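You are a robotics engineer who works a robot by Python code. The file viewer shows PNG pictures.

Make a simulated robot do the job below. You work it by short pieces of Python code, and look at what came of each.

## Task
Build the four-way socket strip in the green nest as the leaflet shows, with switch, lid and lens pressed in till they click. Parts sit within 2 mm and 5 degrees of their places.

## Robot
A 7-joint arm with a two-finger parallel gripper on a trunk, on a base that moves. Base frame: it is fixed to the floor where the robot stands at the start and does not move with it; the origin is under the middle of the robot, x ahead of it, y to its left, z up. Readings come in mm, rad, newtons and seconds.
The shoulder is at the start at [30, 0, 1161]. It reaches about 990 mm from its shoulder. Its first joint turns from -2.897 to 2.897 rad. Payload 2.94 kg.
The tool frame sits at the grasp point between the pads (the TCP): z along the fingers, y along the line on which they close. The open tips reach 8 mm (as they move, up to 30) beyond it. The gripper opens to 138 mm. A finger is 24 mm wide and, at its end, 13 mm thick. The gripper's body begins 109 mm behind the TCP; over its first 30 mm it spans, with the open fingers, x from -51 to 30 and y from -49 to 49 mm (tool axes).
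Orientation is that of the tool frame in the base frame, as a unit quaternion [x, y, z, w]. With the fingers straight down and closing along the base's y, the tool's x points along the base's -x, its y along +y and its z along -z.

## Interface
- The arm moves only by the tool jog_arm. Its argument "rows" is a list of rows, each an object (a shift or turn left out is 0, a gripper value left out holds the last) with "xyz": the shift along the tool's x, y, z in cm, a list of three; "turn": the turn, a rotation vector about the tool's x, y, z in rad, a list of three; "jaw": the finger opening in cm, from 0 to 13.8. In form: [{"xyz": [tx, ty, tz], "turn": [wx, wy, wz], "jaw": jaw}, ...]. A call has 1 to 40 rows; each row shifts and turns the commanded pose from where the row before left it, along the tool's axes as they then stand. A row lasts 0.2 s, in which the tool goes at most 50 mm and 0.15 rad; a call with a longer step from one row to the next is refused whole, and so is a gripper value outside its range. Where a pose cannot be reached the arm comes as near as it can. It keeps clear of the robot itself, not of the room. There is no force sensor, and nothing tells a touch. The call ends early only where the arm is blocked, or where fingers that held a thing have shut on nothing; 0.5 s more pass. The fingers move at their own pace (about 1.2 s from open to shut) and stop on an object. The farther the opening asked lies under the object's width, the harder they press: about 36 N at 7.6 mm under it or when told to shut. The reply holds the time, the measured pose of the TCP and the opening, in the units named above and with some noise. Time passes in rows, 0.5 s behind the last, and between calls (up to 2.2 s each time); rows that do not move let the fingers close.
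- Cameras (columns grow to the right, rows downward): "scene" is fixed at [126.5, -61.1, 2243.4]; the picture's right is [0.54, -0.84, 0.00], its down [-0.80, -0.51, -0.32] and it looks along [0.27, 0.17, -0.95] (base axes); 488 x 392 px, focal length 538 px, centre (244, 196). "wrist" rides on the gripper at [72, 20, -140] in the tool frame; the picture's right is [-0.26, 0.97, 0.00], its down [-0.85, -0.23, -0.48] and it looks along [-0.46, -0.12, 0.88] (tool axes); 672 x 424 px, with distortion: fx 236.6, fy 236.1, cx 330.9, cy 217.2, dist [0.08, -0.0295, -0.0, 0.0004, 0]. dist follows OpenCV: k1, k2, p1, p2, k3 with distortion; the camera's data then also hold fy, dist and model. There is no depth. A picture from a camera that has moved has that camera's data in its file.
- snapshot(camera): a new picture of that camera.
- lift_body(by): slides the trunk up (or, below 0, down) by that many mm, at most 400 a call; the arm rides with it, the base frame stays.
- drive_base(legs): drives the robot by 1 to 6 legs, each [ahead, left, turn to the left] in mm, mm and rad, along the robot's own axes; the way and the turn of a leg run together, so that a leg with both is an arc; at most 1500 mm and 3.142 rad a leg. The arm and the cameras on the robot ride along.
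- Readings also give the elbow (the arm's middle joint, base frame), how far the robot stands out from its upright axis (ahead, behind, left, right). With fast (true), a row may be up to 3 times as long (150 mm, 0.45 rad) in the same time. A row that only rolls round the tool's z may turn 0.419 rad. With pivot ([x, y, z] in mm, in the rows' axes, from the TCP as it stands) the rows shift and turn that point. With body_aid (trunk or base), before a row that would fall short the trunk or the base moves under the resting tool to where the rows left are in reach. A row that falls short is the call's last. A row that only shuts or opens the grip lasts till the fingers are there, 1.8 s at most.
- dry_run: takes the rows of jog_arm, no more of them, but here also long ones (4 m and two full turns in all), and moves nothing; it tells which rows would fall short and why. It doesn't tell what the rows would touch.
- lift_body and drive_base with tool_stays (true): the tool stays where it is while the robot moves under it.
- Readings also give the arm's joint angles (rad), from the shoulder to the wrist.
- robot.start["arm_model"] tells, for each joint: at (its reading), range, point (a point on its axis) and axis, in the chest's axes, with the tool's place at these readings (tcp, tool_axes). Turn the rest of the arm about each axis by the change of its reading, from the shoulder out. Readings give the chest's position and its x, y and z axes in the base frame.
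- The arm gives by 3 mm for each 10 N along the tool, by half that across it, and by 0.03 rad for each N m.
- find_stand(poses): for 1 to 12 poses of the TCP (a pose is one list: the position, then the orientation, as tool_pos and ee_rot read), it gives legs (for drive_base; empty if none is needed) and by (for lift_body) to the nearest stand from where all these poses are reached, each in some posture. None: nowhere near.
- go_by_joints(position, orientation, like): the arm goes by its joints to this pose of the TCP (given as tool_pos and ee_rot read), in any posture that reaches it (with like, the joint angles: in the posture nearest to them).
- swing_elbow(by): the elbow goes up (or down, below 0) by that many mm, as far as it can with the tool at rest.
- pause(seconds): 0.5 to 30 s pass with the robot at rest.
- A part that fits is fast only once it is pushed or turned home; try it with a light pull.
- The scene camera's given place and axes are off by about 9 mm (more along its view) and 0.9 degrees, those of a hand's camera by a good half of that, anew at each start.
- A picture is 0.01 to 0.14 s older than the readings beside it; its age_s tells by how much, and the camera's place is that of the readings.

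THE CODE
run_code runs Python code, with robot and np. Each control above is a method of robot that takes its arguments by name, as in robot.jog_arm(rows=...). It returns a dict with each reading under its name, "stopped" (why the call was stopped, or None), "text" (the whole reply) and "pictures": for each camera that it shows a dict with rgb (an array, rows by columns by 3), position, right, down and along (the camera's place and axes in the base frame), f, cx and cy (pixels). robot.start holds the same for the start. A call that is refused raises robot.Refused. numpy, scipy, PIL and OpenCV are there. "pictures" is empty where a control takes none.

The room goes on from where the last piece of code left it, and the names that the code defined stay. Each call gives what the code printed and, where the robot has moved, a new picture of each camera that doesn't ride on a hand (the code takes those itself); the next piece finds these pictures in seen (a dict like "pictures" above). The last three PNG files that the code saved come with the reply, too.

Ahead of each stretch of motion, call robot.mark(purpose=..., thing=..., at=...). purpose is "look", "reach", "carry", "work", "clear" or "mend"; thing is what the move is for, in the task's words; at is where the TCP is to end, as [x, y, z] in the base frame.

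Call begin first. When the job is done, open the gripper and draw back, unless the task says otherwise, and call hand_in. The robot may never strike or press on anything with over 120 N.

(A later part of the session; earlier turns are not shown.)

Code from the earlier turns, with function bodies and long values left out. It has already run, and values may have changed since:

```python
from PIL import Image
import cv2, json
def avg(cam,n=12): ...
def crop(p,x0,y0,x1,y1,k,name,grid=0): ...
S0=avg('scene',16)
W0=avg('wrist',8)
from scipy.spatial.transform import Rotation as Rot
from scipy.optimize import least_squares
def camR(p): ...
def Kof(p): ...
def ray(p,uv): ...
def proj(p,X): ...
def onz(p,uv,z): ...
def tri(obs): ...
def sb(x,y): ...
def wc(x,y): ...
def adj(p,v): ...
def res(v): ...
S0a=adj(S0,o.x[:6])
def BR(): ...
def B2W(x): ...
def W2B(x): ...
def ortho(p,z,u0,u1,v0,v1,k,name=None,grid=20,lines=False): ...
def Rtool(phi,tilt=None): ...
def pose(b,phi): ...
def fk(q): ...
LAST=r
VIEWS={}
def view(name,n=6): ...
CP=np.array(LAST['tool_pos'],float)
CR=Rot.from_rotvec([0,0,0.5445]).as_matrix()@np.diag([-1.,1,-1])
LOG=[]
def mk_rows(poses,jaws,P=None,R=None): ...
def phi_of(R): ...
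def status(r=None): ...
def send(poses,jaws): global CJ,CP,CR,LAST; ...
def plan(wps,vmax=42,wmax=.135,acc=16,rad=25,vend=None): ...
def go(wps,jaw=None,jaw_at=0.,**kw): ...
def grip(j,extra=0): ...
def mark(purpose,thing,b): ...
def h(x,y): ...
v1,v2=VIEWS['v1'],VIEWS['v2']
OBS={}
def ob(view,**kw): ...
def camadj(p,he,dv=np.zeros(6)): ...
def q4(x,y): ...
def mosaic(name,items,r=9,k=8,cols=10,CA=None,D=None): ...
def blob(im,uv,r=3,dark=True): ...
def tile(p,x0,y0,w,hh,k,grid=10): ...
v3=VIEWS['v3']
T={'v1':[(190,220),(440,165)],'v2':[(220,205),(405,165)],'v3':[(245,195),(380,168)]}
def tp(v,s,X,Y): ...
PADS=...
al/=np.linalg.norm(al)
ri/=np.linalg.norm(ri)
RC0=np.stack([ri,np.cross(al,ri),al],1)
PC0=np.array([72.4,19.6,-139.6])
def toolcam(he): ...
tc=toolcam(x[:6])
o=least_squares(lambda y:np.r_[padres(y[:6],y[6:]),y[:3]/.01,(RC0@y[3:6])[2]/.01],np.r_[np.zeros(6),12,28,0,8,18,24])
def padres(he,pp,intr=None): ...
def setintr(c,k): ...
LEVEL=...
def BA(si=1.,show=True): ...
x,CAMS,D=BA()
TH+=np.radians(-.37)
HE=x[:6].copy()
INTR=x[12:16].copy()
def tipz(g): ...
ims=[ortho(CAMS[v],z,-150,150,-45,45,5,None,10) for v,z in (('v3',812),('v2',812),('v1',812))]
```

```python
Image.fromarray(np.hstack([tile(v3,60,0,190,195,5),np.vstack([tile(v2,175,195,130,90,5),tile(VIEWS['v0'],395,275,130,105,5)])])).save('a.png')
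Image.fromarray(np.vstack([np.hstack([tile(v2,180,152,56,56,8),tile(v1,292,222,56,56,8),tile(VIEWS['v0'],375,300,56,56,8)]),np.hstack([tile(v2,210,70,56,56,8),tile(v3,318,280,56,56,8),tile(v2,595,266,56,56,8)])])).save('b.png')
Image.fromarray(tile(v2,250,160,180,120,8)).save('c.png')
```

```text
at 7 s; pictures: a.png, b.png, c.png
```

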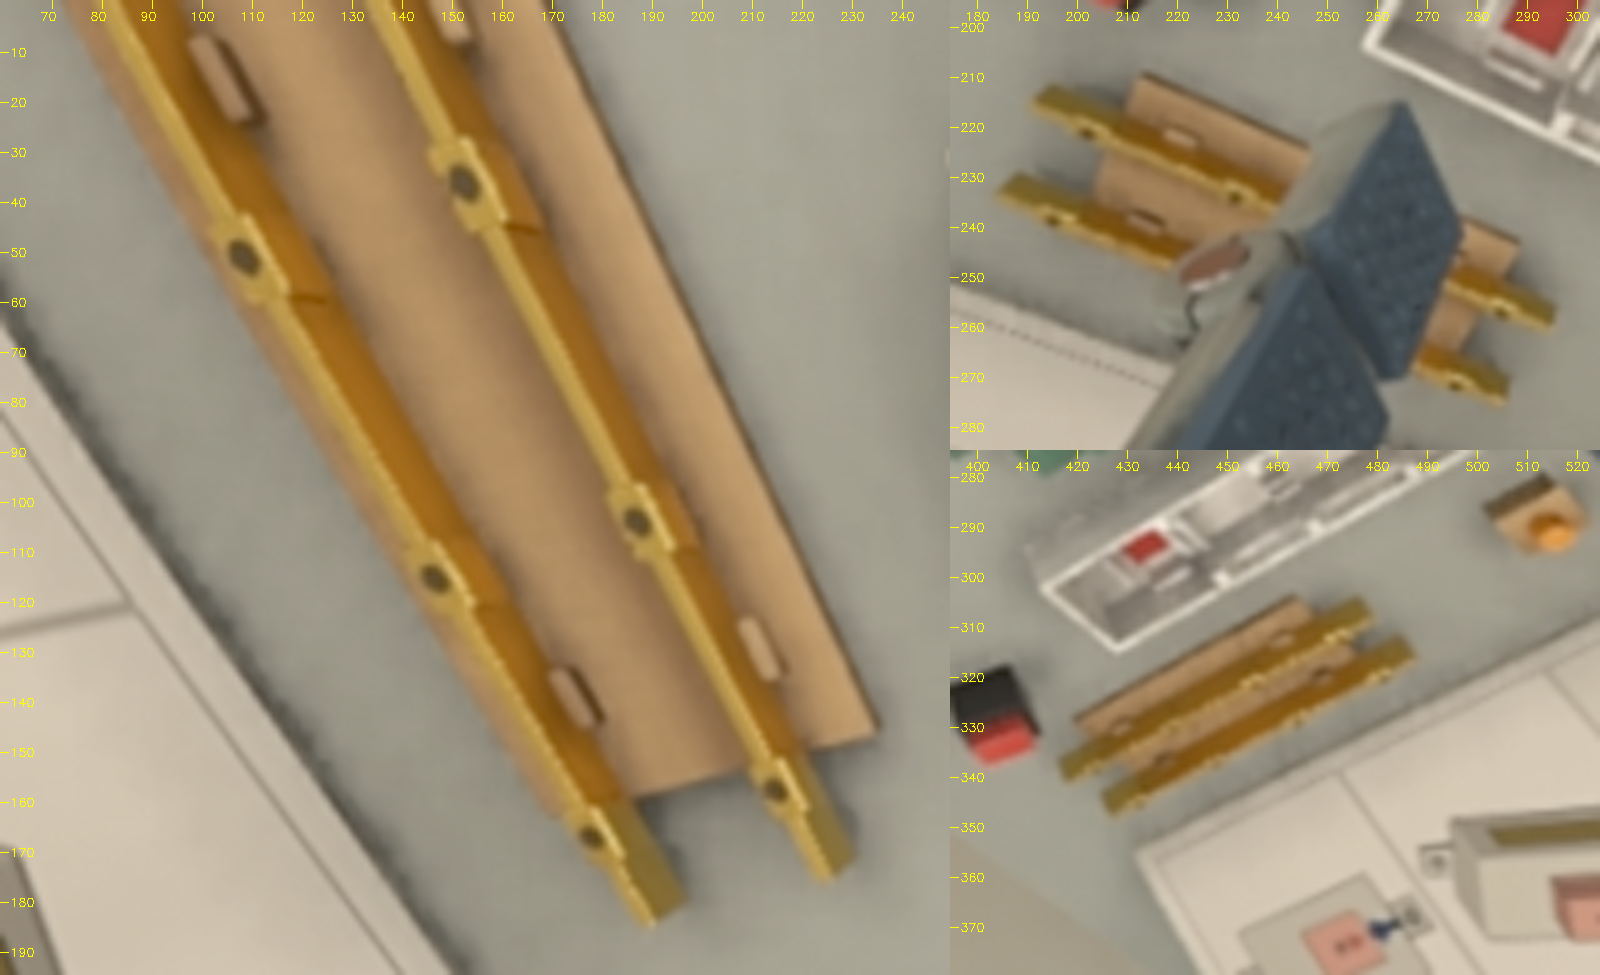

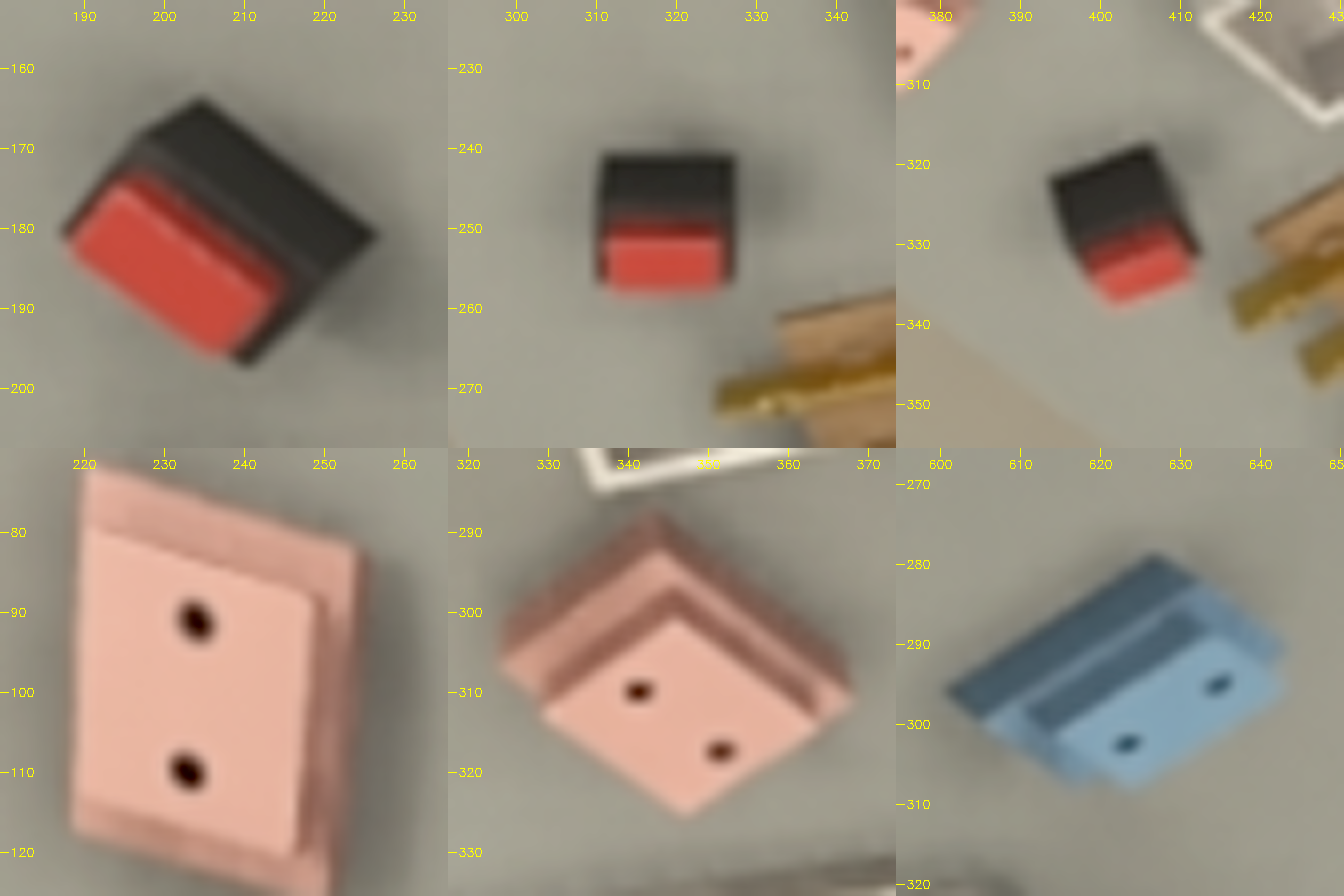

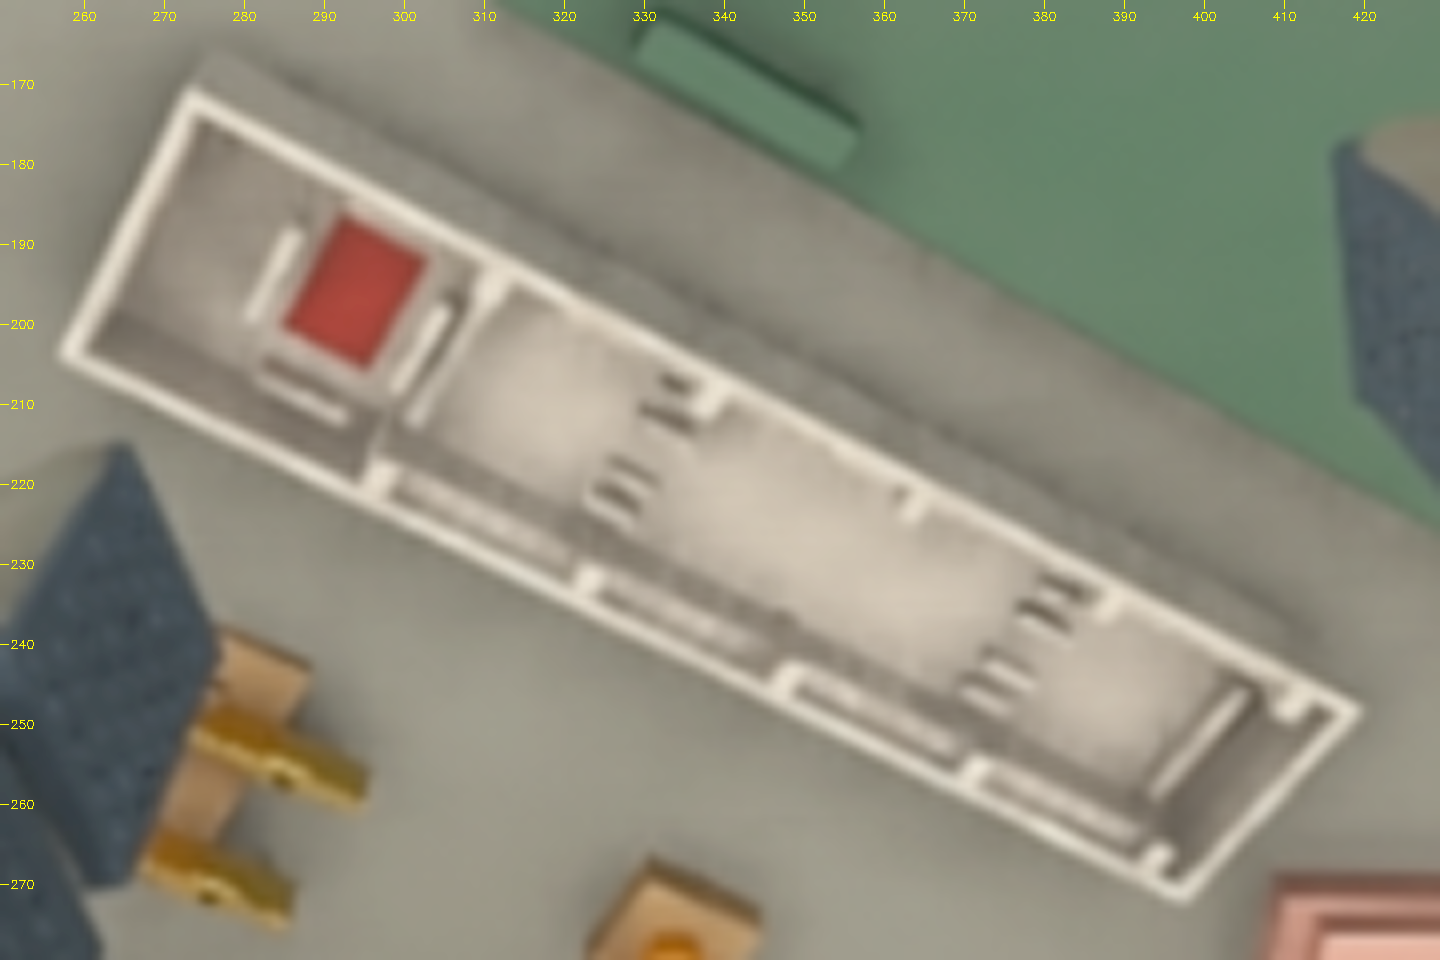

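```python
C=CAMS
def tb(*a):
    X,e=tri([(C[a[i]],a[i+1]) for i in range(0,len(a),2)]); return W2B(X),e
def onpl(p,uv,ax,val):
    r=ray(p,uv)@BR(); o=W2B(p['position']); t=(val-o[ax])/r[:,ax]; return o+r*t[:,None]
a3=lambda X,Y:(60+X/5-.5,Y/5-.5); a2=lambda X,Y:(175+(X-950)/5-.5,195+Y/5-.5); c2=lambda X,Y:(250+X/8-.5,160+Y/8-.5)
B3=lambda uv,r=4:blob(v3['f32'],uv,r); B2=lambda uv,r=2.2:blob(v2['f32'],uv,r)
print('near rail hole1',tb('v3',B3(a3(776,791)),'v2',c2(284,777)))
print('far rail hole1',tb('v3',B3(a3(592,838)),'v2',c2(210,895)))
print('near rail hole3',tb('v3',a3(464,184),'v2',a2(1235,197)))
for z in (815,):
    print(onpl(C['v3'],[a3(776,791),a3(637,522),a3(464,184),a3(592,838),a3(435,579),a3(244,258),a3(828,881),a3(650,924)],2,z))
    print(onpl(C['v2'],[a2(1088,131),a2(1053,220),a2(1032,103),a2(997,192),a2(1552,327),a2(1505,403)],2,z))
print('rail bottom/top',onpl(C['v3'],[a3(857,858),a3(835,880)],1,189.5),onpl(C['v3'],[a3(686,903),a3(656,923)],1,222.5))
print('ledge',onpl(C['v2'],[c2(480,530),c2(490,490)],1,118.3),onpl(C['v2'],[c2(470,548)],1,124.5))
print('base bottom',onpl(C['v2'],[c2(215,45),c2(1320,630)],1,74.2))
print(W2B(C['v2']['position']),W2B(C['v3']['position']))
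ims=[ortho(CAMS[v],z,70,250,165,245,8,None,10) for v,z in (('v3',815),('v2',815))]
Image.fromarray(np.vstack(ims)).save('a.png')
import matplotlib
```

```text
near rail hole1 (array([ 96.23 , 194.325, 815.319]), [0.17, 0.17])
far rail hole1 (array([ 96.143, 228.943, 814.561]), [0.09, 0.09])
near rail hole3 (array([180.7  , 193.301, 817.86 ]), [0.22, 0.22])
[[ 96.274 194.32  815.   ]
 [138.865 194.513 815.   ]
 [181.306 194.64  815.   ]
 [ 96.298 228.677 815.   ]
 [138.859 228.881 815.   ]
 [181.3   229.044 815.   ]
 [ 79.394 193.257 815.   ]
 [ 79.645 227.571 815.   ]]
[[223.664 194.918 815.   ]
 [223.474 229.303 815.   ]
 [239.253 193.701 815.   ]
 [239.684 227.523 815.   ]
 [ 79.855 192.576 815.   ]
 [ 79.235 227.788 815.   ]]
rail bottom/top [[ 80.774 189.5   808.589]
 [ 80.292 189.5   819.842]] [[ 80.737 222.5   810.164]
 [ 80.791 222.5   820.834]]
ledge [[ 92.278 118.3   829.598]
 [ 91.531 118.3   814.527]] [[ 91.293 124.5   825.81 ]]
base bottom [[168.219  74.2   799.437]
 [-70.678  74.2   792.833]]
[ 150.9    -37.476 1113.731] [ 123.543   85.233 1023.561]
Traceback (most recent call last):
  File "code19", line 21, in <module>
    import matplotlib
ModuleNotFoundError: No module named 'matplotlib'
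at 7 s; pictures: a.png
```

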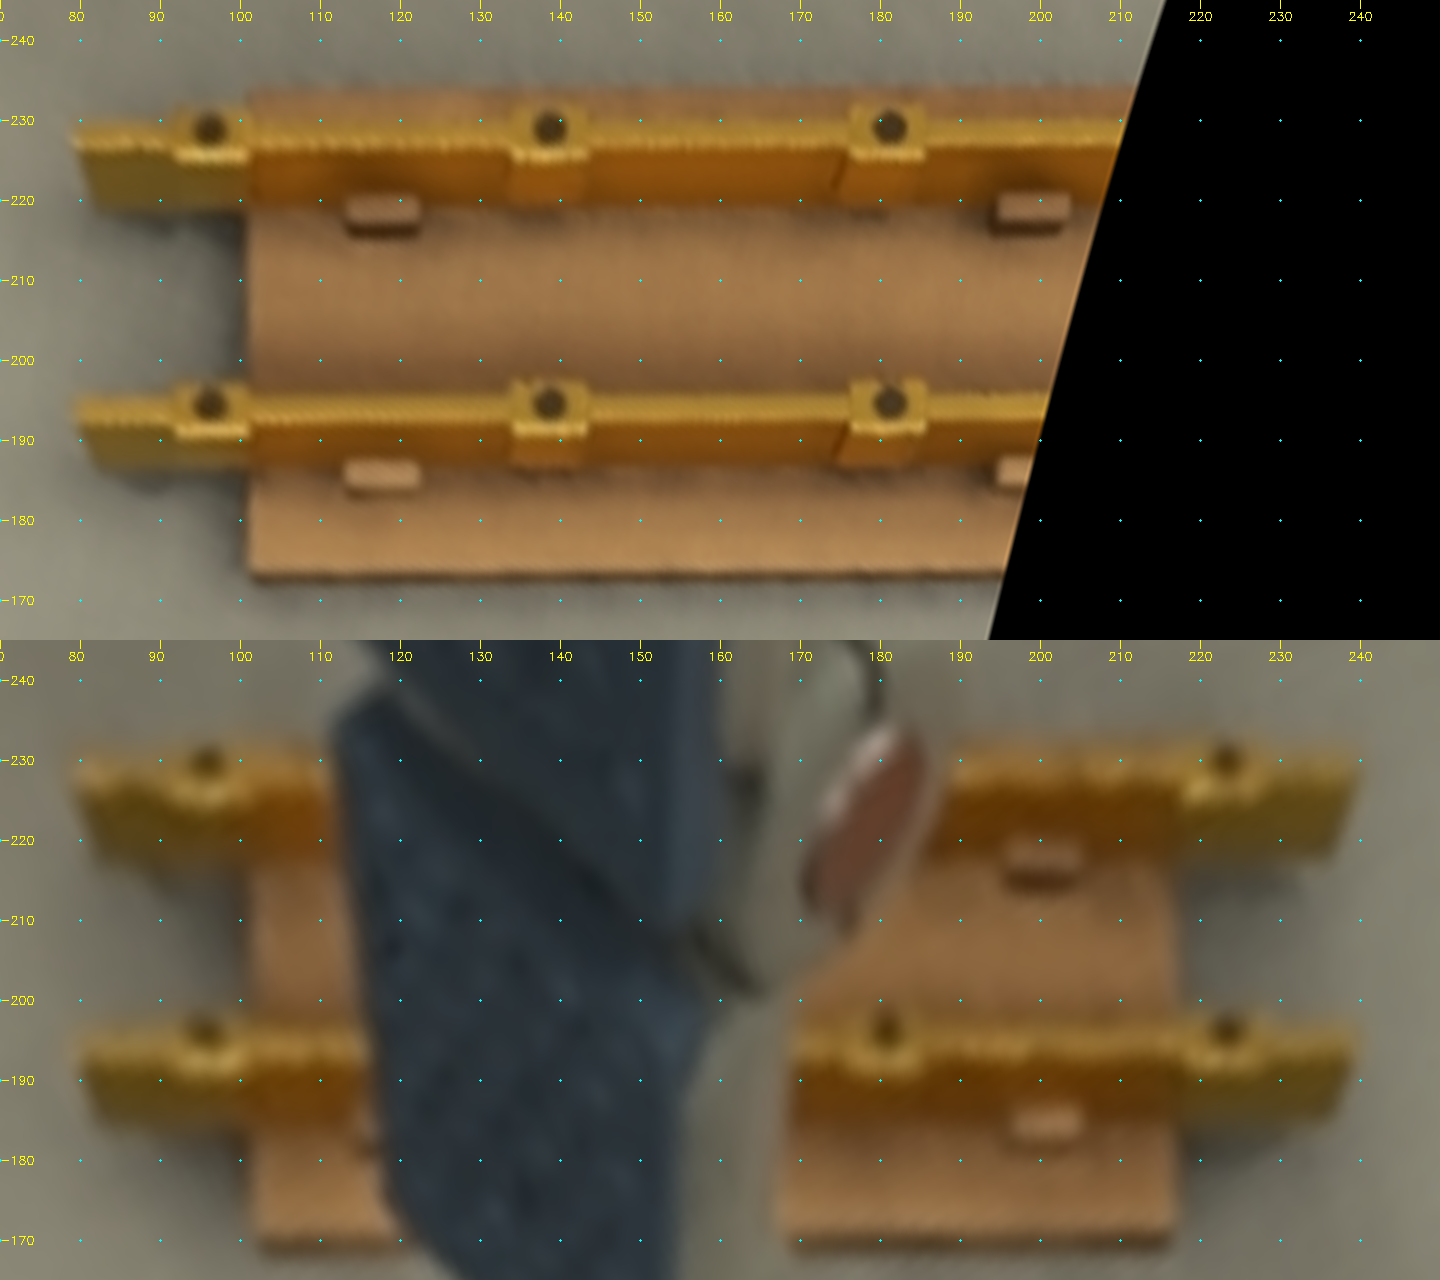

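```python
def toolpose(cam):
    tc=toolcam(HE); R=camR(cam)@camR(tc).T; return cam['position']-R@tc['position'],R
def show(P,R,t=''): print(t,W2B(P),'phi %.2f'%phi_of(R),'zax',(BR().T@R[:,2])[:2]*1000)
def fkw(q):
    cp=np.mean([l[6] for l in LOG],0); ca=np.mean([l[7] for l in LOG],0).T; U,_,Vt=np.linalg.svd(ca); ca=U@Vt
    p,R,_=fk(q); return cp+ca@p,ca@R
for v,l in zip(('v2','v3'),LOG):
    show(*toolpose(CAMS[v]),'BA '); show(*toolpose(camadj(VIEWS[v],HE)),'pic'); show(l[2],Rot.from_quat(l[3]).as_matrix(),'rd '); show(*fkw(l[5]),'fk '); show(l[0],l[1],'cmd'); print(l[6],l[7])
print(LAST['text'])
```

```text
BA  [105.482  23.709 984.121] phi 135.33 zax [ 1.576 -4.875]
pic [106.112  23.822 984.315] phi 135.29 zax [ 1.744 -4.958]
rd  [104.831  24.206 984.1  ] phi 135.30 zax [ 2.5  -3.71]
fk  [105.787  22.224 982.948] phi 135.24 zax [ 0.183 -6.65 ]
cmd [106.412  23.705 985.   ] phi 135.37 zax [0. 0.]
[201.1, -206.7, 1160.7] [[0.8553, 0.5181, 0.0], [-0.5181, 0.8553, 0.0], [0.0, 0.0, 1.0]]
BA  [ 47.027  96.062 894.592] phi -179.58 zax [-4.086 -3.866]
pic [ 46.536  96.092 894.538] phi -179.56 zax [-4.384 -4.357]
rd  [ 46.719  96.005 895.8  ] phi -179.56 zax [-4.198 -4.731]
fk  [ 47.558  95.271 894.64 ] phi -179.48 zax [-4.225 -4.573]
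cmd [ 47.935  97.329 895.   ] phi -179.63 zax [0. 0.]
[201.2, -206.6, 1160.7] [[0.8553, 0.5181, -0.0001], [-0.5181, 0.8553, -0.0001], [0.0, 0.0001, 1.0]]
time: 7.3
tool_pos: [697.0, -4.5, 895.8]
ee_rot: [0.87, -0.493, -0.003, 0.001]
gripper_width: 76.3
joint angles: [0.321, 0.707, 0.199, 1.754, -0.194, 0.705, -1.587]
elbow: [474.3, -126.7, 1414.5]
joints allow a turn about the tool's z of: [5.585, -2.094]
trunk travel left (down, up): [-381.0, 73.0]
robot x, y, heading: [200.2, -208.9, 0.547]
stands out: [589.0, 283.0, 283.0, 283.0]
chest position: [201.2, -206.6, 1160.7]
chest axes: [[0.8553, 0.5181, -0.0001], [-0.5181, 0.8553, -0.0001], [0.0, 0.0001, 1.0]]
at 7 s; pictures: none, as the robot has not moved
```

```python
mark('reach','socket strip base',[49.6,100.6,836])
r=go([([50.4,101.6,836.5],Rtool(180.07))],vmax=22,acc=10)
p=view('v4'); CAMS['v4']=setintr(camadj(p,HE),INTR)
show(*toolpose(CAMS['v4']),'pic'); show(*fkw(r['joint angles']),'fk ')
crop(p,0,0,672,424,2,'a.png',40)
ortho(CAMS['v4'],822,-75,175,48,154,6,'b.png',10)
```

```text
t 8.6 stopped None | meas [ 48.891 100.877 835.9  ] phi -179.71 zax [-0.006 -0.006 -1.   ] gw 76.3 | cmd [ 50.4 101.6 836.5] phi -179.93 | q [0.305, 0.836, 0.175, 1.723, -0.222, 0.607, -1.567] chest z 1160.7
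pic [ 48.629 100.982 836.451] phi -179.78 zax [-4.739 -4.956]
fk  [ 49.896 100.024 835.616] phi -179.67 zax [-4.405 -4.374]
at 9 s; pictures: scene, a.png, b.png
```

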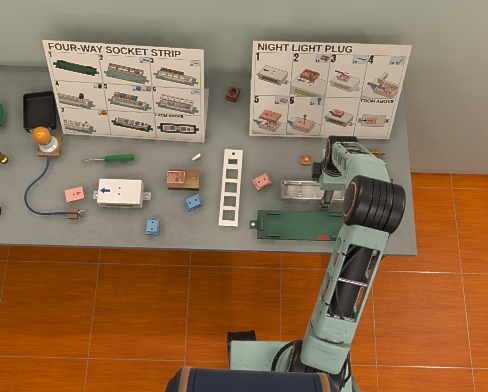

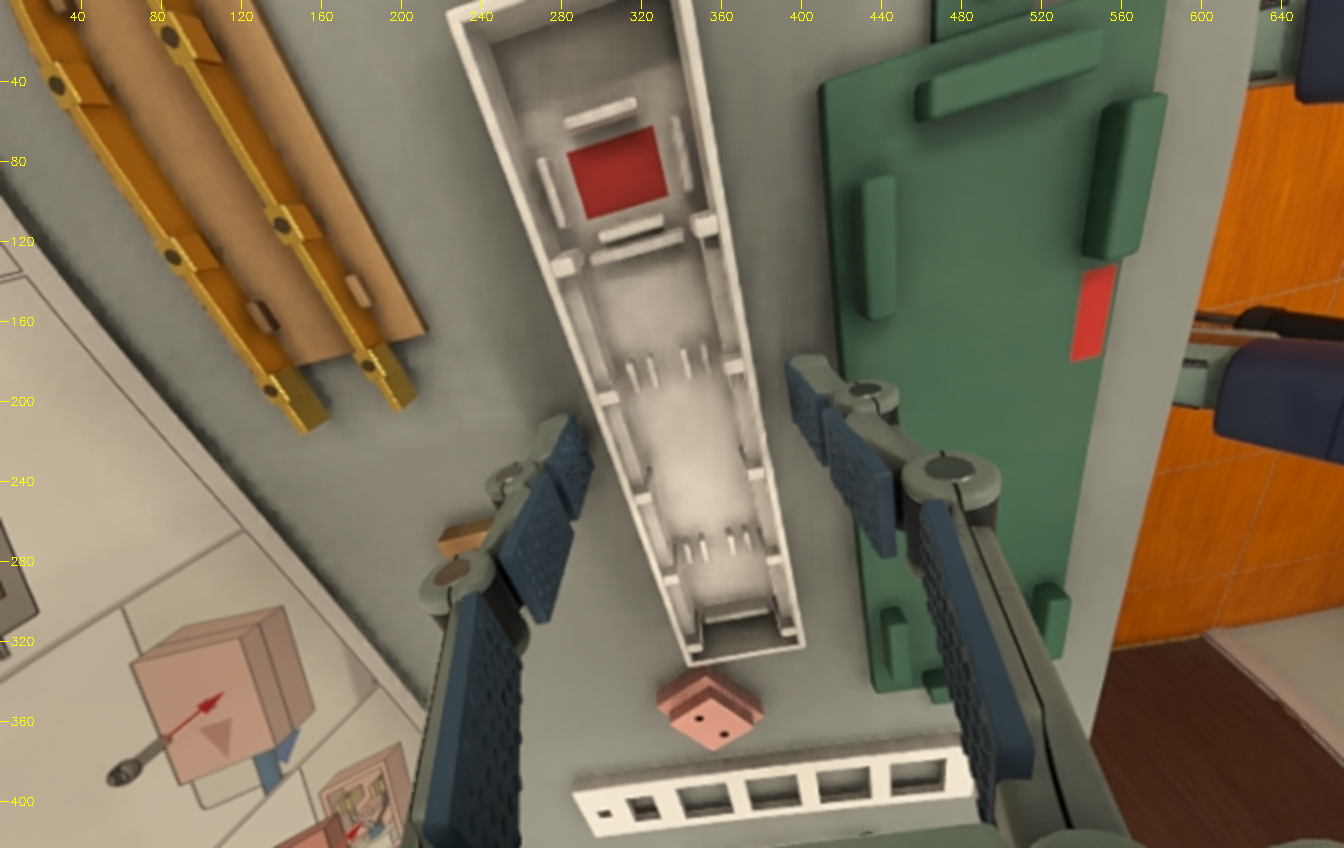

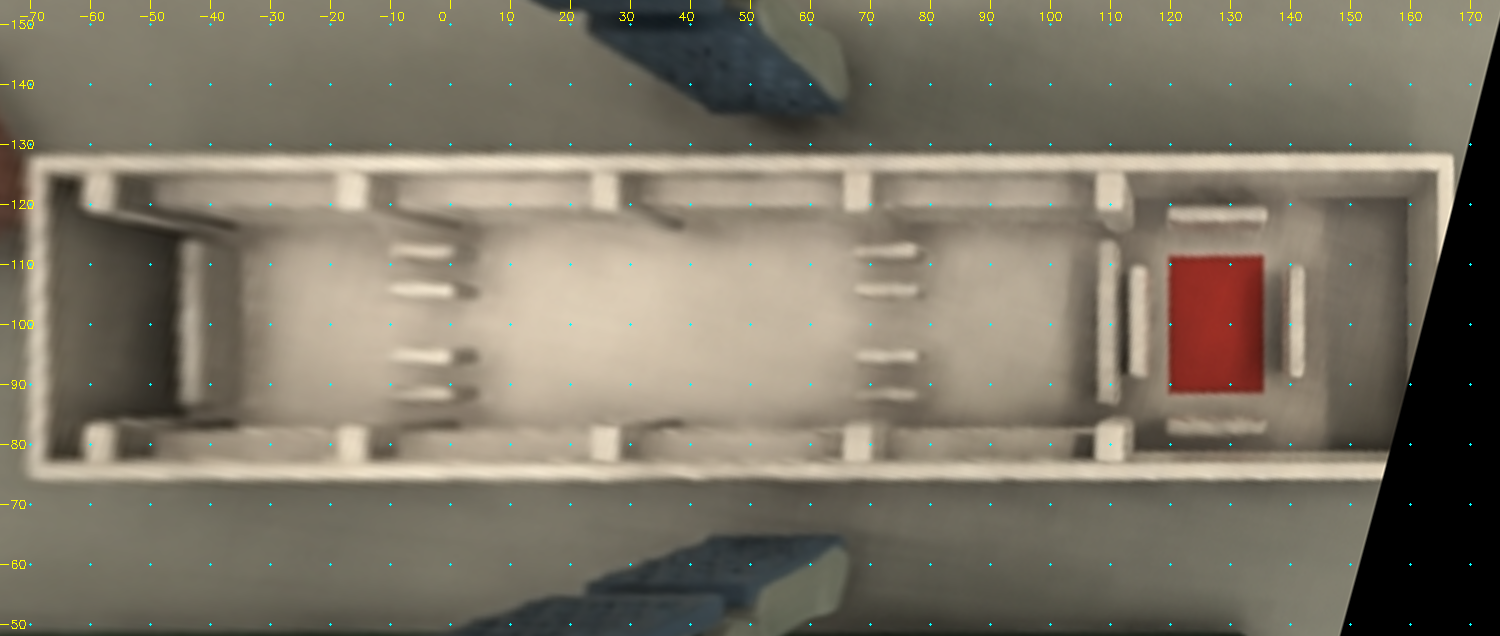

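```python
def look(name,n=6):
    p=view(name,n); CAMS[name]=setintr(camadj(p,HE),INTR); p['cmd']=(CP.copy(),CR.copy())
    show(*toolpose(CAMS[name]),'pic'); show(*fkw(LAST['joint angles']),'fk '); return CAMS[name]
grip(46)
c=look('v5')
mark('carry','socket strip base',[0,0,842])
r=go([([50.4,101.6,874],Rtool(180.07)),([1.0,1.0,874],Rtool(180.0)),([1.0,1.0,859],Rtool(180.0))],vmax=30,acc=10)
c=look('v6')
crop(c,0,0,672,424,2,'a.png',40)
Image.fromarray(np.vstack([ortho(CAMS['v5'],822,-100,200,60,140,5,None,10),ortho(c,844.5,-150,150,-50,50,5,None,10),ortho(c,816,-150,150,-50,50,5,None,10)])).save('b.png')
```

```text
t 9.8 stopped None | meas [ 48.82  101.151 836.   ] phi -179.71 zax [ 0.005 -0.001 -1.   ] gw 54.1 | cmd [ 50.4 101.6 836.5] phi -179.93 | q [0.295, 0.833, 0.166, 1.728, -0.227, 0.6, -1.557] chest z 1161.2
pic [ 49.407 100.338 836.924] phi -179.80 zax [ 3.663 -0.606]
fk  [ 49.986 100.032 835.696] phi -179.74 zax [ 4.787 -1.283]
t 12.0 stopped None | meas [ -1.101   1.154 857.7  ] phi -179.81 zax [-0.004 -0.005 -1.   ] gw 54.1 | cmd [  1.   1. 859.] phi 180.00 | q [0.239, 0.618, 0.171, 2.119, -0.232, 0.428, -1.449] chest z 1161.2
pic [ -0.139  -0.029 856.963] phi -179.87 zax [-3.522 -4.864]
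fk  [ -0.55   -0.652 857.184] phi -179.78 zax [-3.631 -6.014]
at 12 s; pictures: scene, a.png, b.png
```

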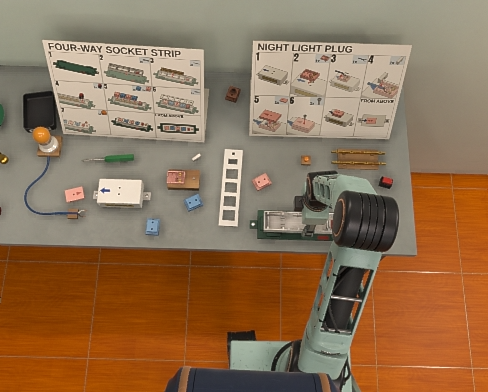

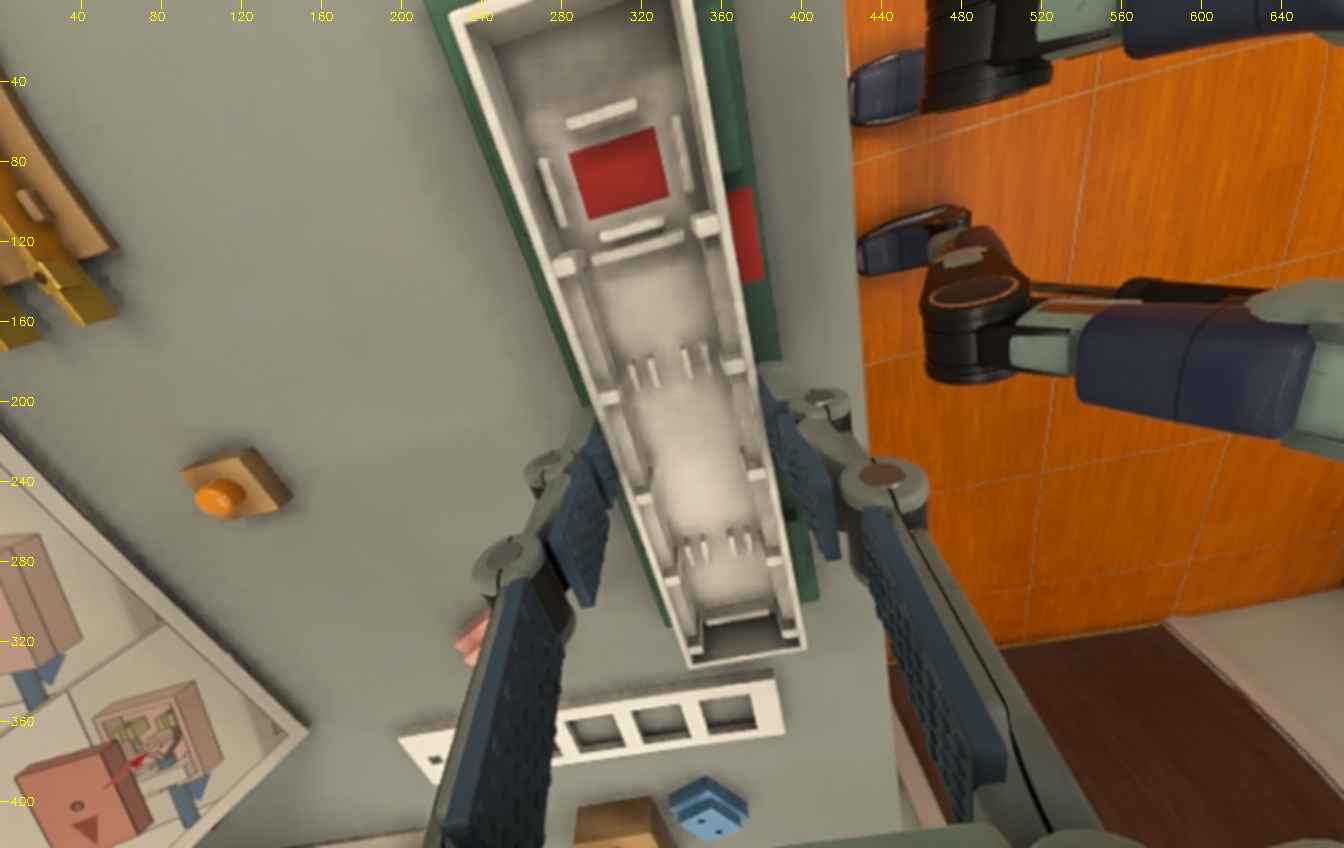

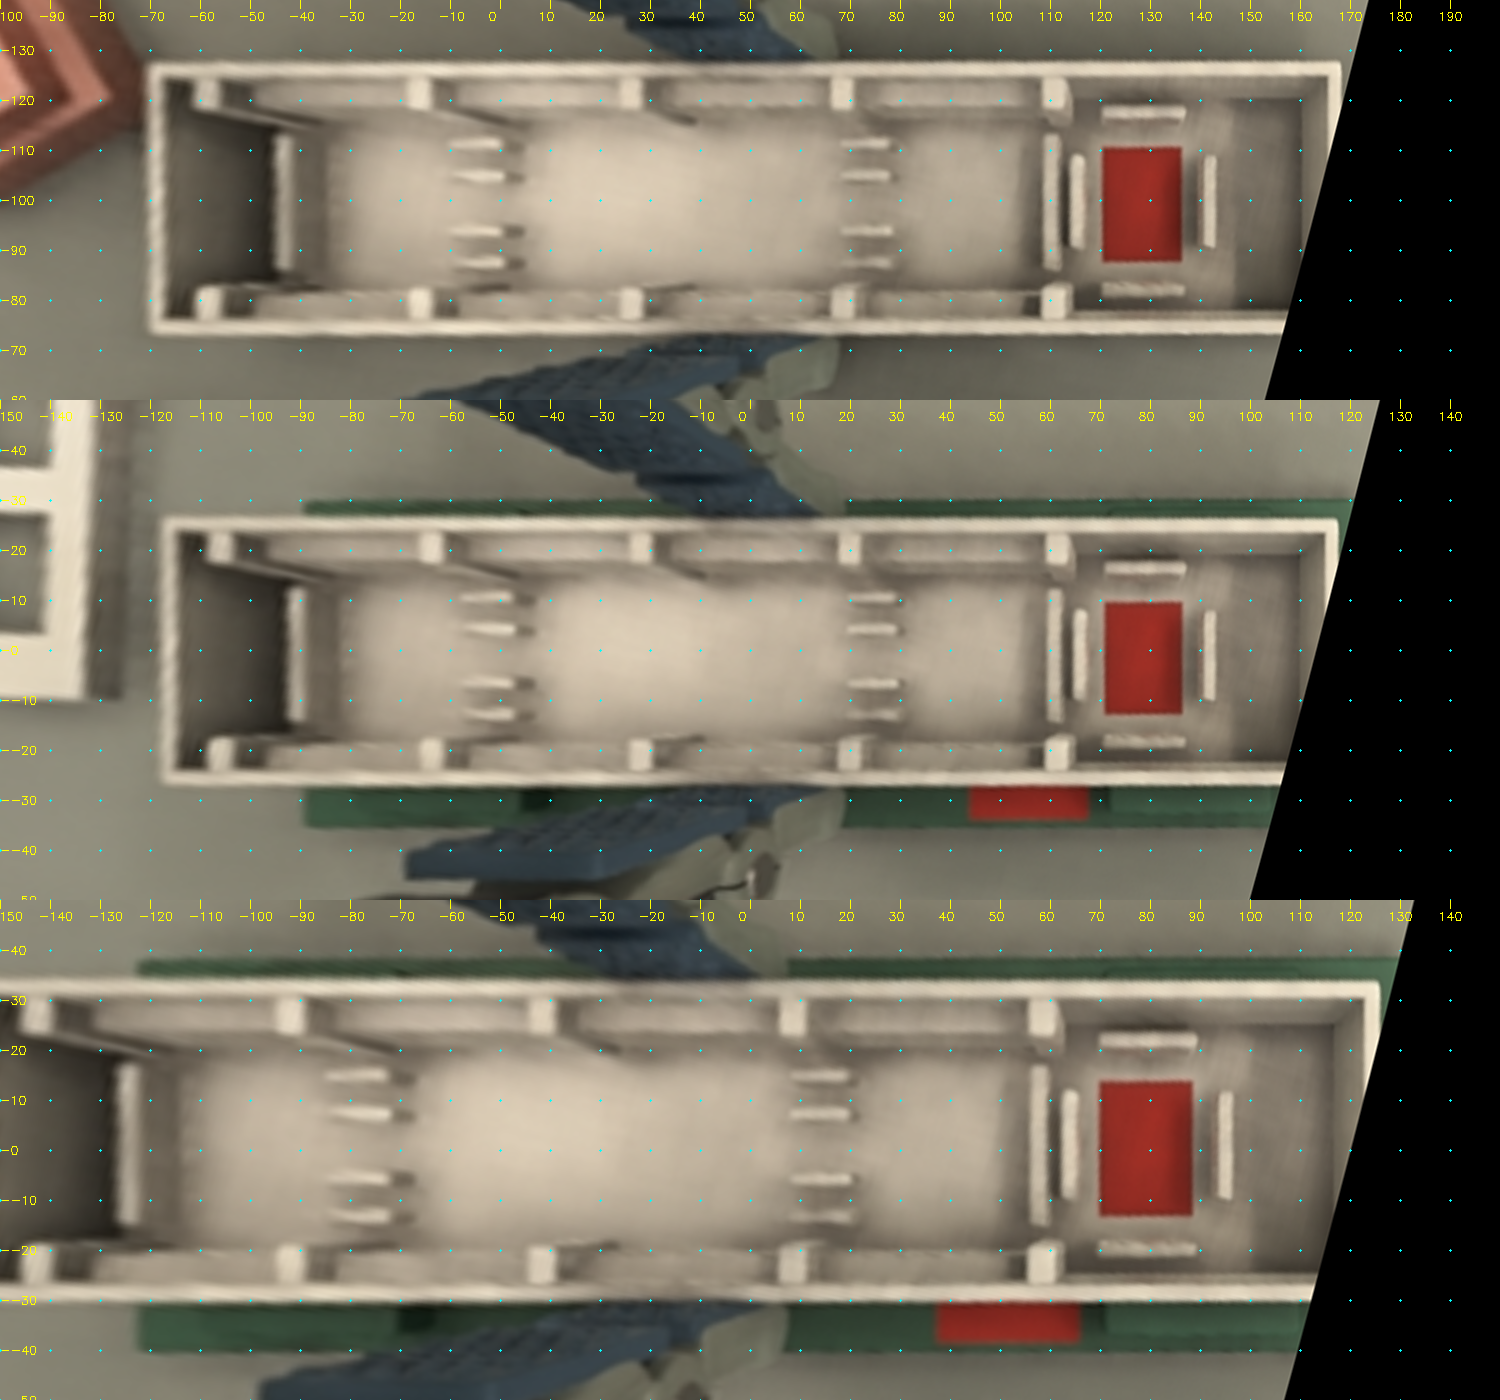

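```python
from scipy.ndimage import map_coordinates, gaussian_filter1d
def samp(c,Xb):
    sh=Xb.shape[:-1]; uv=proj(c,B2W(Xb.reshape(-1,3)))
    return np.stack([map_coordinates(c['f32'][...,k],[uv[:,1],uv[:,0]],order=1,mode='nearest') for k in range(3)],-1).reshape(sh+(3,))
def edge(c,a,b,w=2.5,n=None,sign=0,ch=None):
    """offset (mm, along n: default left normal of a->b) of the strongest edge near the segment a-b"""
    a=np.array(a,float);b=np.array(b,float); d=(b-a)/np.linalg.norm(b-a)
    n=np.array([-d[1],d[0],0]) if n is None else np.array(n,float)
    s=np.arange(-w-1,w+1.01,.05); t=np.linspace(0,1,max(int(np.linalg.norm(b-a)*3),8))
    I=samp(c,a+t[:,None,None]*(b-a)+s[None,:,None]*n).mean(0)
    G=gaussian_filter1d(I,5,axis=0,order=1)
    g=np.linalg.norm(G,axis=1) if sign==0 else sign*(G@(np.ones(3)/3 if ch is None else np.array(ch)))
    m=np.abs(s)<=w; i=np.argmax(np.where(m,g,-9)); lo=hi=i
    while lo>0 and g[lo-1]>.6*g[i]: lo-=1
    while hi<len(s)-1 and g[hi+1]>.6*g[i]: hi+=1
    ww=g[lo:hi+1]-.6*g[i]; return float((ww*s[lo:hi+1]).sum()/ww.sum())
def ev(c,v,u0,u1,z,**k): return round(v+edge(c,[u0,v,z],[u1,v,z],n=[0,1,0],**k),2)
def eu(c,u,v0,v1,z,**k): return round(u+edge(c,[u,v0,z],[u,v1,z],n=[1,0,0],**k),2)
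c=CAMS['v6']
print('nest',ev(c,41.6,-125,-85,804.7),ev(c,41.6,10,60,804.7),ev(c,41.6,80,125,804.7),ev(c,-41.6,-130,-120,804.7),ev(c,-41.6,5,30,804.7),eu(c,-134,-40,-33,804.7,w=4), 'mark',eu(c,35,-38,-33,805,w=4),eu(c,65,-38,-33,805,w=4))
for v in ('v1','v2','v3','v4','v5'): print(v,'mark',eu(CAMS[v],35,-38,-33,805,w=4),eu(CAMS[v],65,-38,-33,805,w=4),'nest',ev(CAMS[v],41.6,115,130,804.7),ev(CAMS[v],-41.6,5,30,804.7))
for z in (843,844,845):
    print(z,[ev(c,26.5,a,b,z,sign=-1) for a,b in((-115,-92),(-80,-50),(25,60),(70,110))],[ev(c,-26.5,a,b,z,sign=1) for a,b in((-115,-92),(-80,-50),(20,40),(70,100))],eu(c,-117.5,-20,20,z,sign=1,w=4),eu(c,117.5,15,25,z,sign=-1))
for v in ('v2','v3','v4','v5'):
  for z in (822,823):
    k=CAMS[v]; print(v,z,[ev(k,127,a,b,z,sign=-1) for a,b in((-60,-20),(110,150))],[ev(k,74,a,b,z,sign=1) for a,b in((-60,-20),(110,150))],eu(k,-68,80,120,z,sign=1,w=4),eu(k,167.5,115,125,z,sign=-1))
```

```text
nest 41.53 41.73 41.93 -42.64 -42.58 -135.76 mark 34.82 65.36
v1 mark 34.68 65.25 nest 43.16 -42.82
v2 mark 34.03 64.86 nest 43.12 -42.46
v3 mark 34.0 64.56 nest 43.37 -42.05
v4 mark 32.41 63.17 nest 41.51 -42.82
v5 mark 33.15 64.03 nest 40.44 -44.24
843 [26.94, 27.0, 26.76, 26.68] [-27.17, -27.34, -27.26, -27.21] -119.81 118.1
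844 [26.68, 26.74, 26.49, 26.42] [-27.04, -27.23, -27.15, -27.1] -118.44 117.81
845 [26.41, 26.48, 26.23, 26.15] [-26.93, -27.11, -27.04, -26.98] -117.07 117.52
v2 822 [128.08, 128.68] [73.57, 74.19] -69.01 167.93
v2 823 [127.5, 128.11] [73.18, 73.81] -68.26 167.87
v3 822 [127.42, 127.91] [73.57, 74.03] -68.67 167.49
v3 823 [127.21, 127.7] [73.63, 74.08] -67.72 167.28
v4 822 [128.09, 128.33] [74.07, 74.11] -70.31 167.28
v4 823 [127.82, 128.06] [74.18, 74.22] -68.95 166.98
v5 822 [127.39, 127.64] [73.03, 73.21] -70.29 168.25
v5 823 [127.11, 127.37] [73.14, 73.32] -68.94 167.96
at 12 s; pictures: none, as the robot has not moved
```

```python
r=go([([1.3,0.9,843.2],Rtool(180.08))],vmax=6,acc=4)
c=look('v7')
crop(c,0,0,672,424,2,'a.png',40)
print('nest',ev(c,41.6,-125,-85,806),ev(c,41.6,10,60,806),ev(c,41.6,80,110,806),ev(c,-41.6,-130,-120,806),ev(c,-41.6,20,30,806),'mark',eu(c,35,-38,-33,806.3,w=4),eu(c,65,-38,-33,806.3,w=4))
for z in (829,830):
    print(z,[ev(c,26.5,a,b,z,sign=-1) for a,b in((-115,-92),(-80,-50),(25,60),(70,110))],[ev(c,-26.5,a,b,z,sign=1) for a,b in((-115,-92),(-80,-50),(20,40),(70,100))],eu(c,-117.5,-20,20,z,sign=1,w=4),eu(c,117.5,15,25,z,sign=-1))
d=np.abs(VIEWS['v7']['f32']-VIEWS['v6']['f32']); crop(np.clip(d*3,0,255).astype(np.uint8),200,0,450,350,3,'b.png')
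```

```text
t 13.1 stopped None | meas [ -0.478   0.439 843.2  ] phi -179.66 zax [ 0.003 -0.005 -1.   ] gw 54.1 | cmd [  1.3   0.9 843.2] phi -179.92 | q [0.223, 0.651, 0.154, 2.112, -0.246, 0.398, -1.436] chest z 1161.3
pic [  0.813   0.688 844.431] phi -179.78 zax [ 1.217 -4.244]
fk  [  0.04    1.081 844.576] phi -179.69 zax [ 1.342 -2.96 ]
nest 41.59 41.82 42.0 -42.33 -42.14 mark 35.1 65.57
829 [27.85, 27.92, 28.02, 28.07] [-26.82, -26.84, -26.66, -26.57] -119.76 119.7
830 [27.59, 27.65, 27.75, 27.8] [-26.7, -26.73, -26.55, -26.45] -118.41 119.4
at 13 s; pictures: scene, a.png, b.png
```

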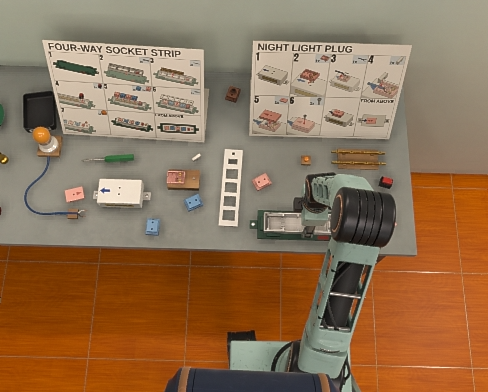

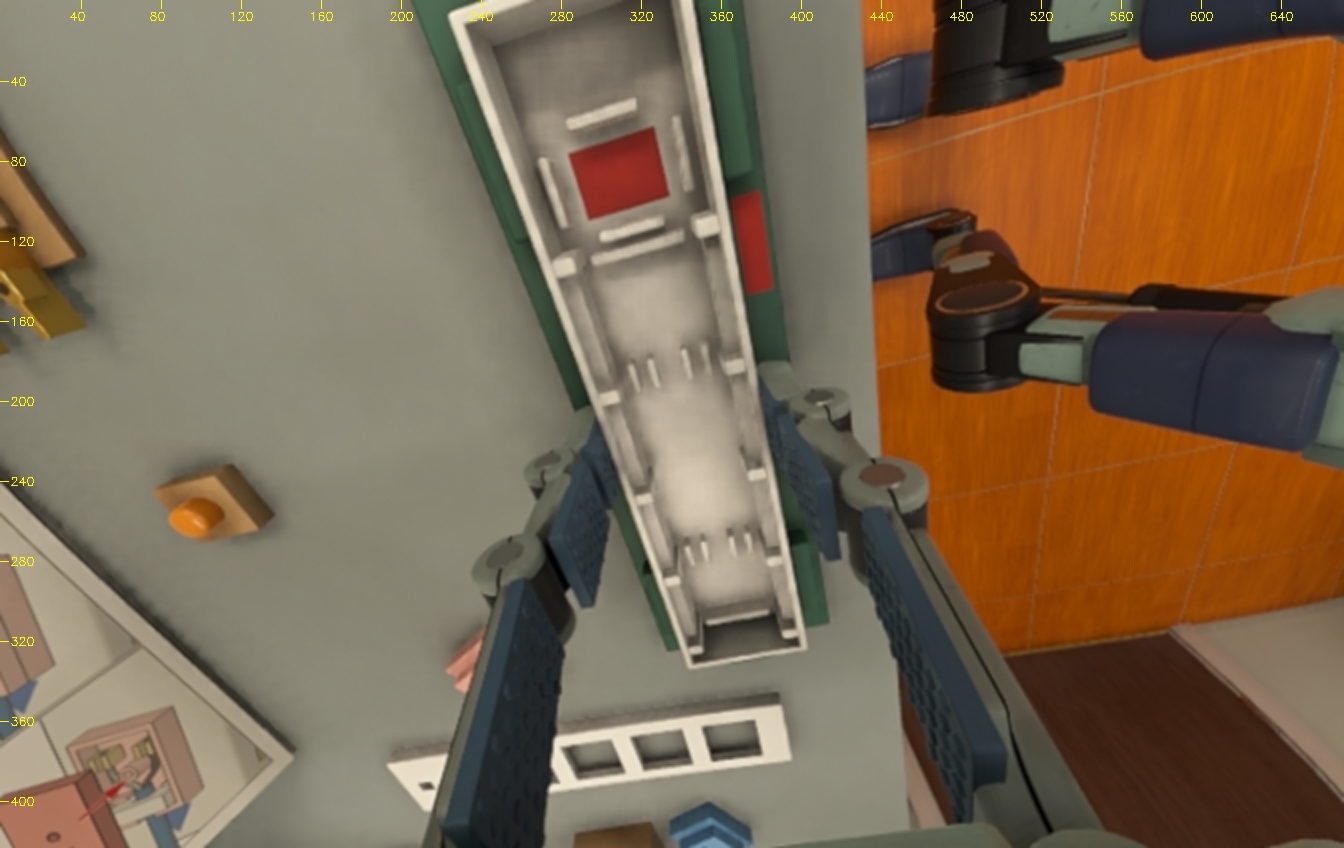

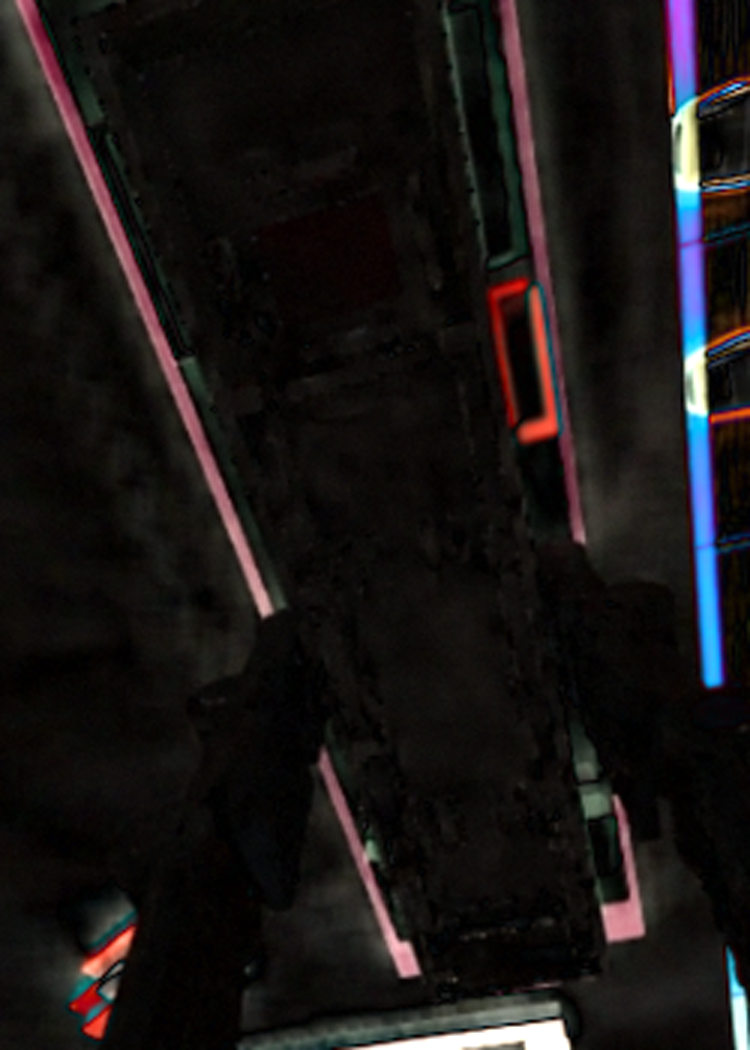

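```python
def plane(c,o,a,b,ra,rb,k,grid=5,tool=False,gam=.8):
    """resample the picture on a plane: origin o, axes a (right), b (up)"""
    A=ra[0]+(np.arange(int((ra[1]-ra[0])*k))+.5)/k; Bv=rb[1]-(np.arange(int((rb[1]-rb[0])*k))+.5)/k
    U,V=np.meshgrid(A,Bv); X=np.array(o,float)+U[...,None]*np.array(a,float)+V[...,None]*np.array(b,float)
    uv=proj(toolcamI(),X.reshape(-1,3)) if tool else proj(c,B2W(X.reshape(-1,3)))
    uv=uv.astype(np.float32).reshape(U.shape+(2,)); im=cv2.remap(c['f32'],uv[...,0],uv[...,1],cv2.INTER_CUBIC)
    im=np.ascontiguousarray((255*(np.clip(im,0,255)/255)**gam).astype(np.uint8))
    us=np.arange(np.ceil(ra[0]/grid)*grid,ra[1],grid); vs=np.arange(np.ceil(rb[0]/grid)*grid,rb[1],grid)
    for u in us:
        cv2.putText(im,'%d'%u,(int((u-ra[0])*k)-8,12),0,.36,(255,255,0),1)
        for v in vs: cv2.circle(im,(int((u-ra[0])*k),int((rb[1]-v)*k)),1,(0,255,255),-1)
    for v in vs: cv2.putText(im,'%d'%v,(1,int((rb[1]-v)*k)+4),0,.36,(255,255,0),1)
    return im
def toolcamI(): return setintr(toolcam(HE),INTR)
def save(name,rows):
    rows=[[r] if isinstance(r,np.ndarray) else r for r in rows]
    R=[]
    for r in rows:
        H=max(i.shape[0] for i in r); R.append(np.hstack([np.pad(i,((0,H-i.shape[0]+3),(0,3),(0,0))) for i in r]))
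    W=max(r.shape[1] for r in R); Image.fromarray(np.vstack([np.pad(r,((0,0),(0,W-r.shape[1]),(0,0))) for r in R])).save(name)
EU,EV,EZ=np.eye(3)
save('a.png',[[plane(CAMS['v1'],[12,69,8],EV,-EZ,(-5,35),(-5,50),10,tool=True),plane(CAMS['v3'],[12,38.1,27.1],EV,-EZ,(-5,35),(-5,50),10,tool=True),plane(CAMS['v1'],[12,-69,8],-EV,-EZ,(-5,35),(-5,50),10,tool=True)],
 plane(CAMS['v4'],[0,192.3,0],EU,EZ,(70,190),(795,825),10),[plane(CAMS['v6'],[0,192.3,0],EU,EZ,(70,130),(795,825),10),plane(CAMS['v2'],[0,192.3,0],EU,EZ,(185,245),(795,825),10)]])
save('b.png',[plane(CAMS['v2'],[0,119,0],EU,EZ,(-70,170),(790,830),6,10),plane(CAMS['v1'],[0,119,0],EU,EZ,(-70,170),(790,830),6,10),plane(CAMS['v4'],[0,119,0],EU,EZ,(-70,170),(790,830),6,10),plane(CAMS['v2'],[0,124.5,0],EU,EZ,(-70,170),(790,830),6,10)])
save('c.png',[[tile(CAMS['v4'],290,160,110,110,7),tile(CAMS['v4'],310,240,100,100,7)]])
```

```text
at 13 s; pictures: a.png, b.png, c.png
```

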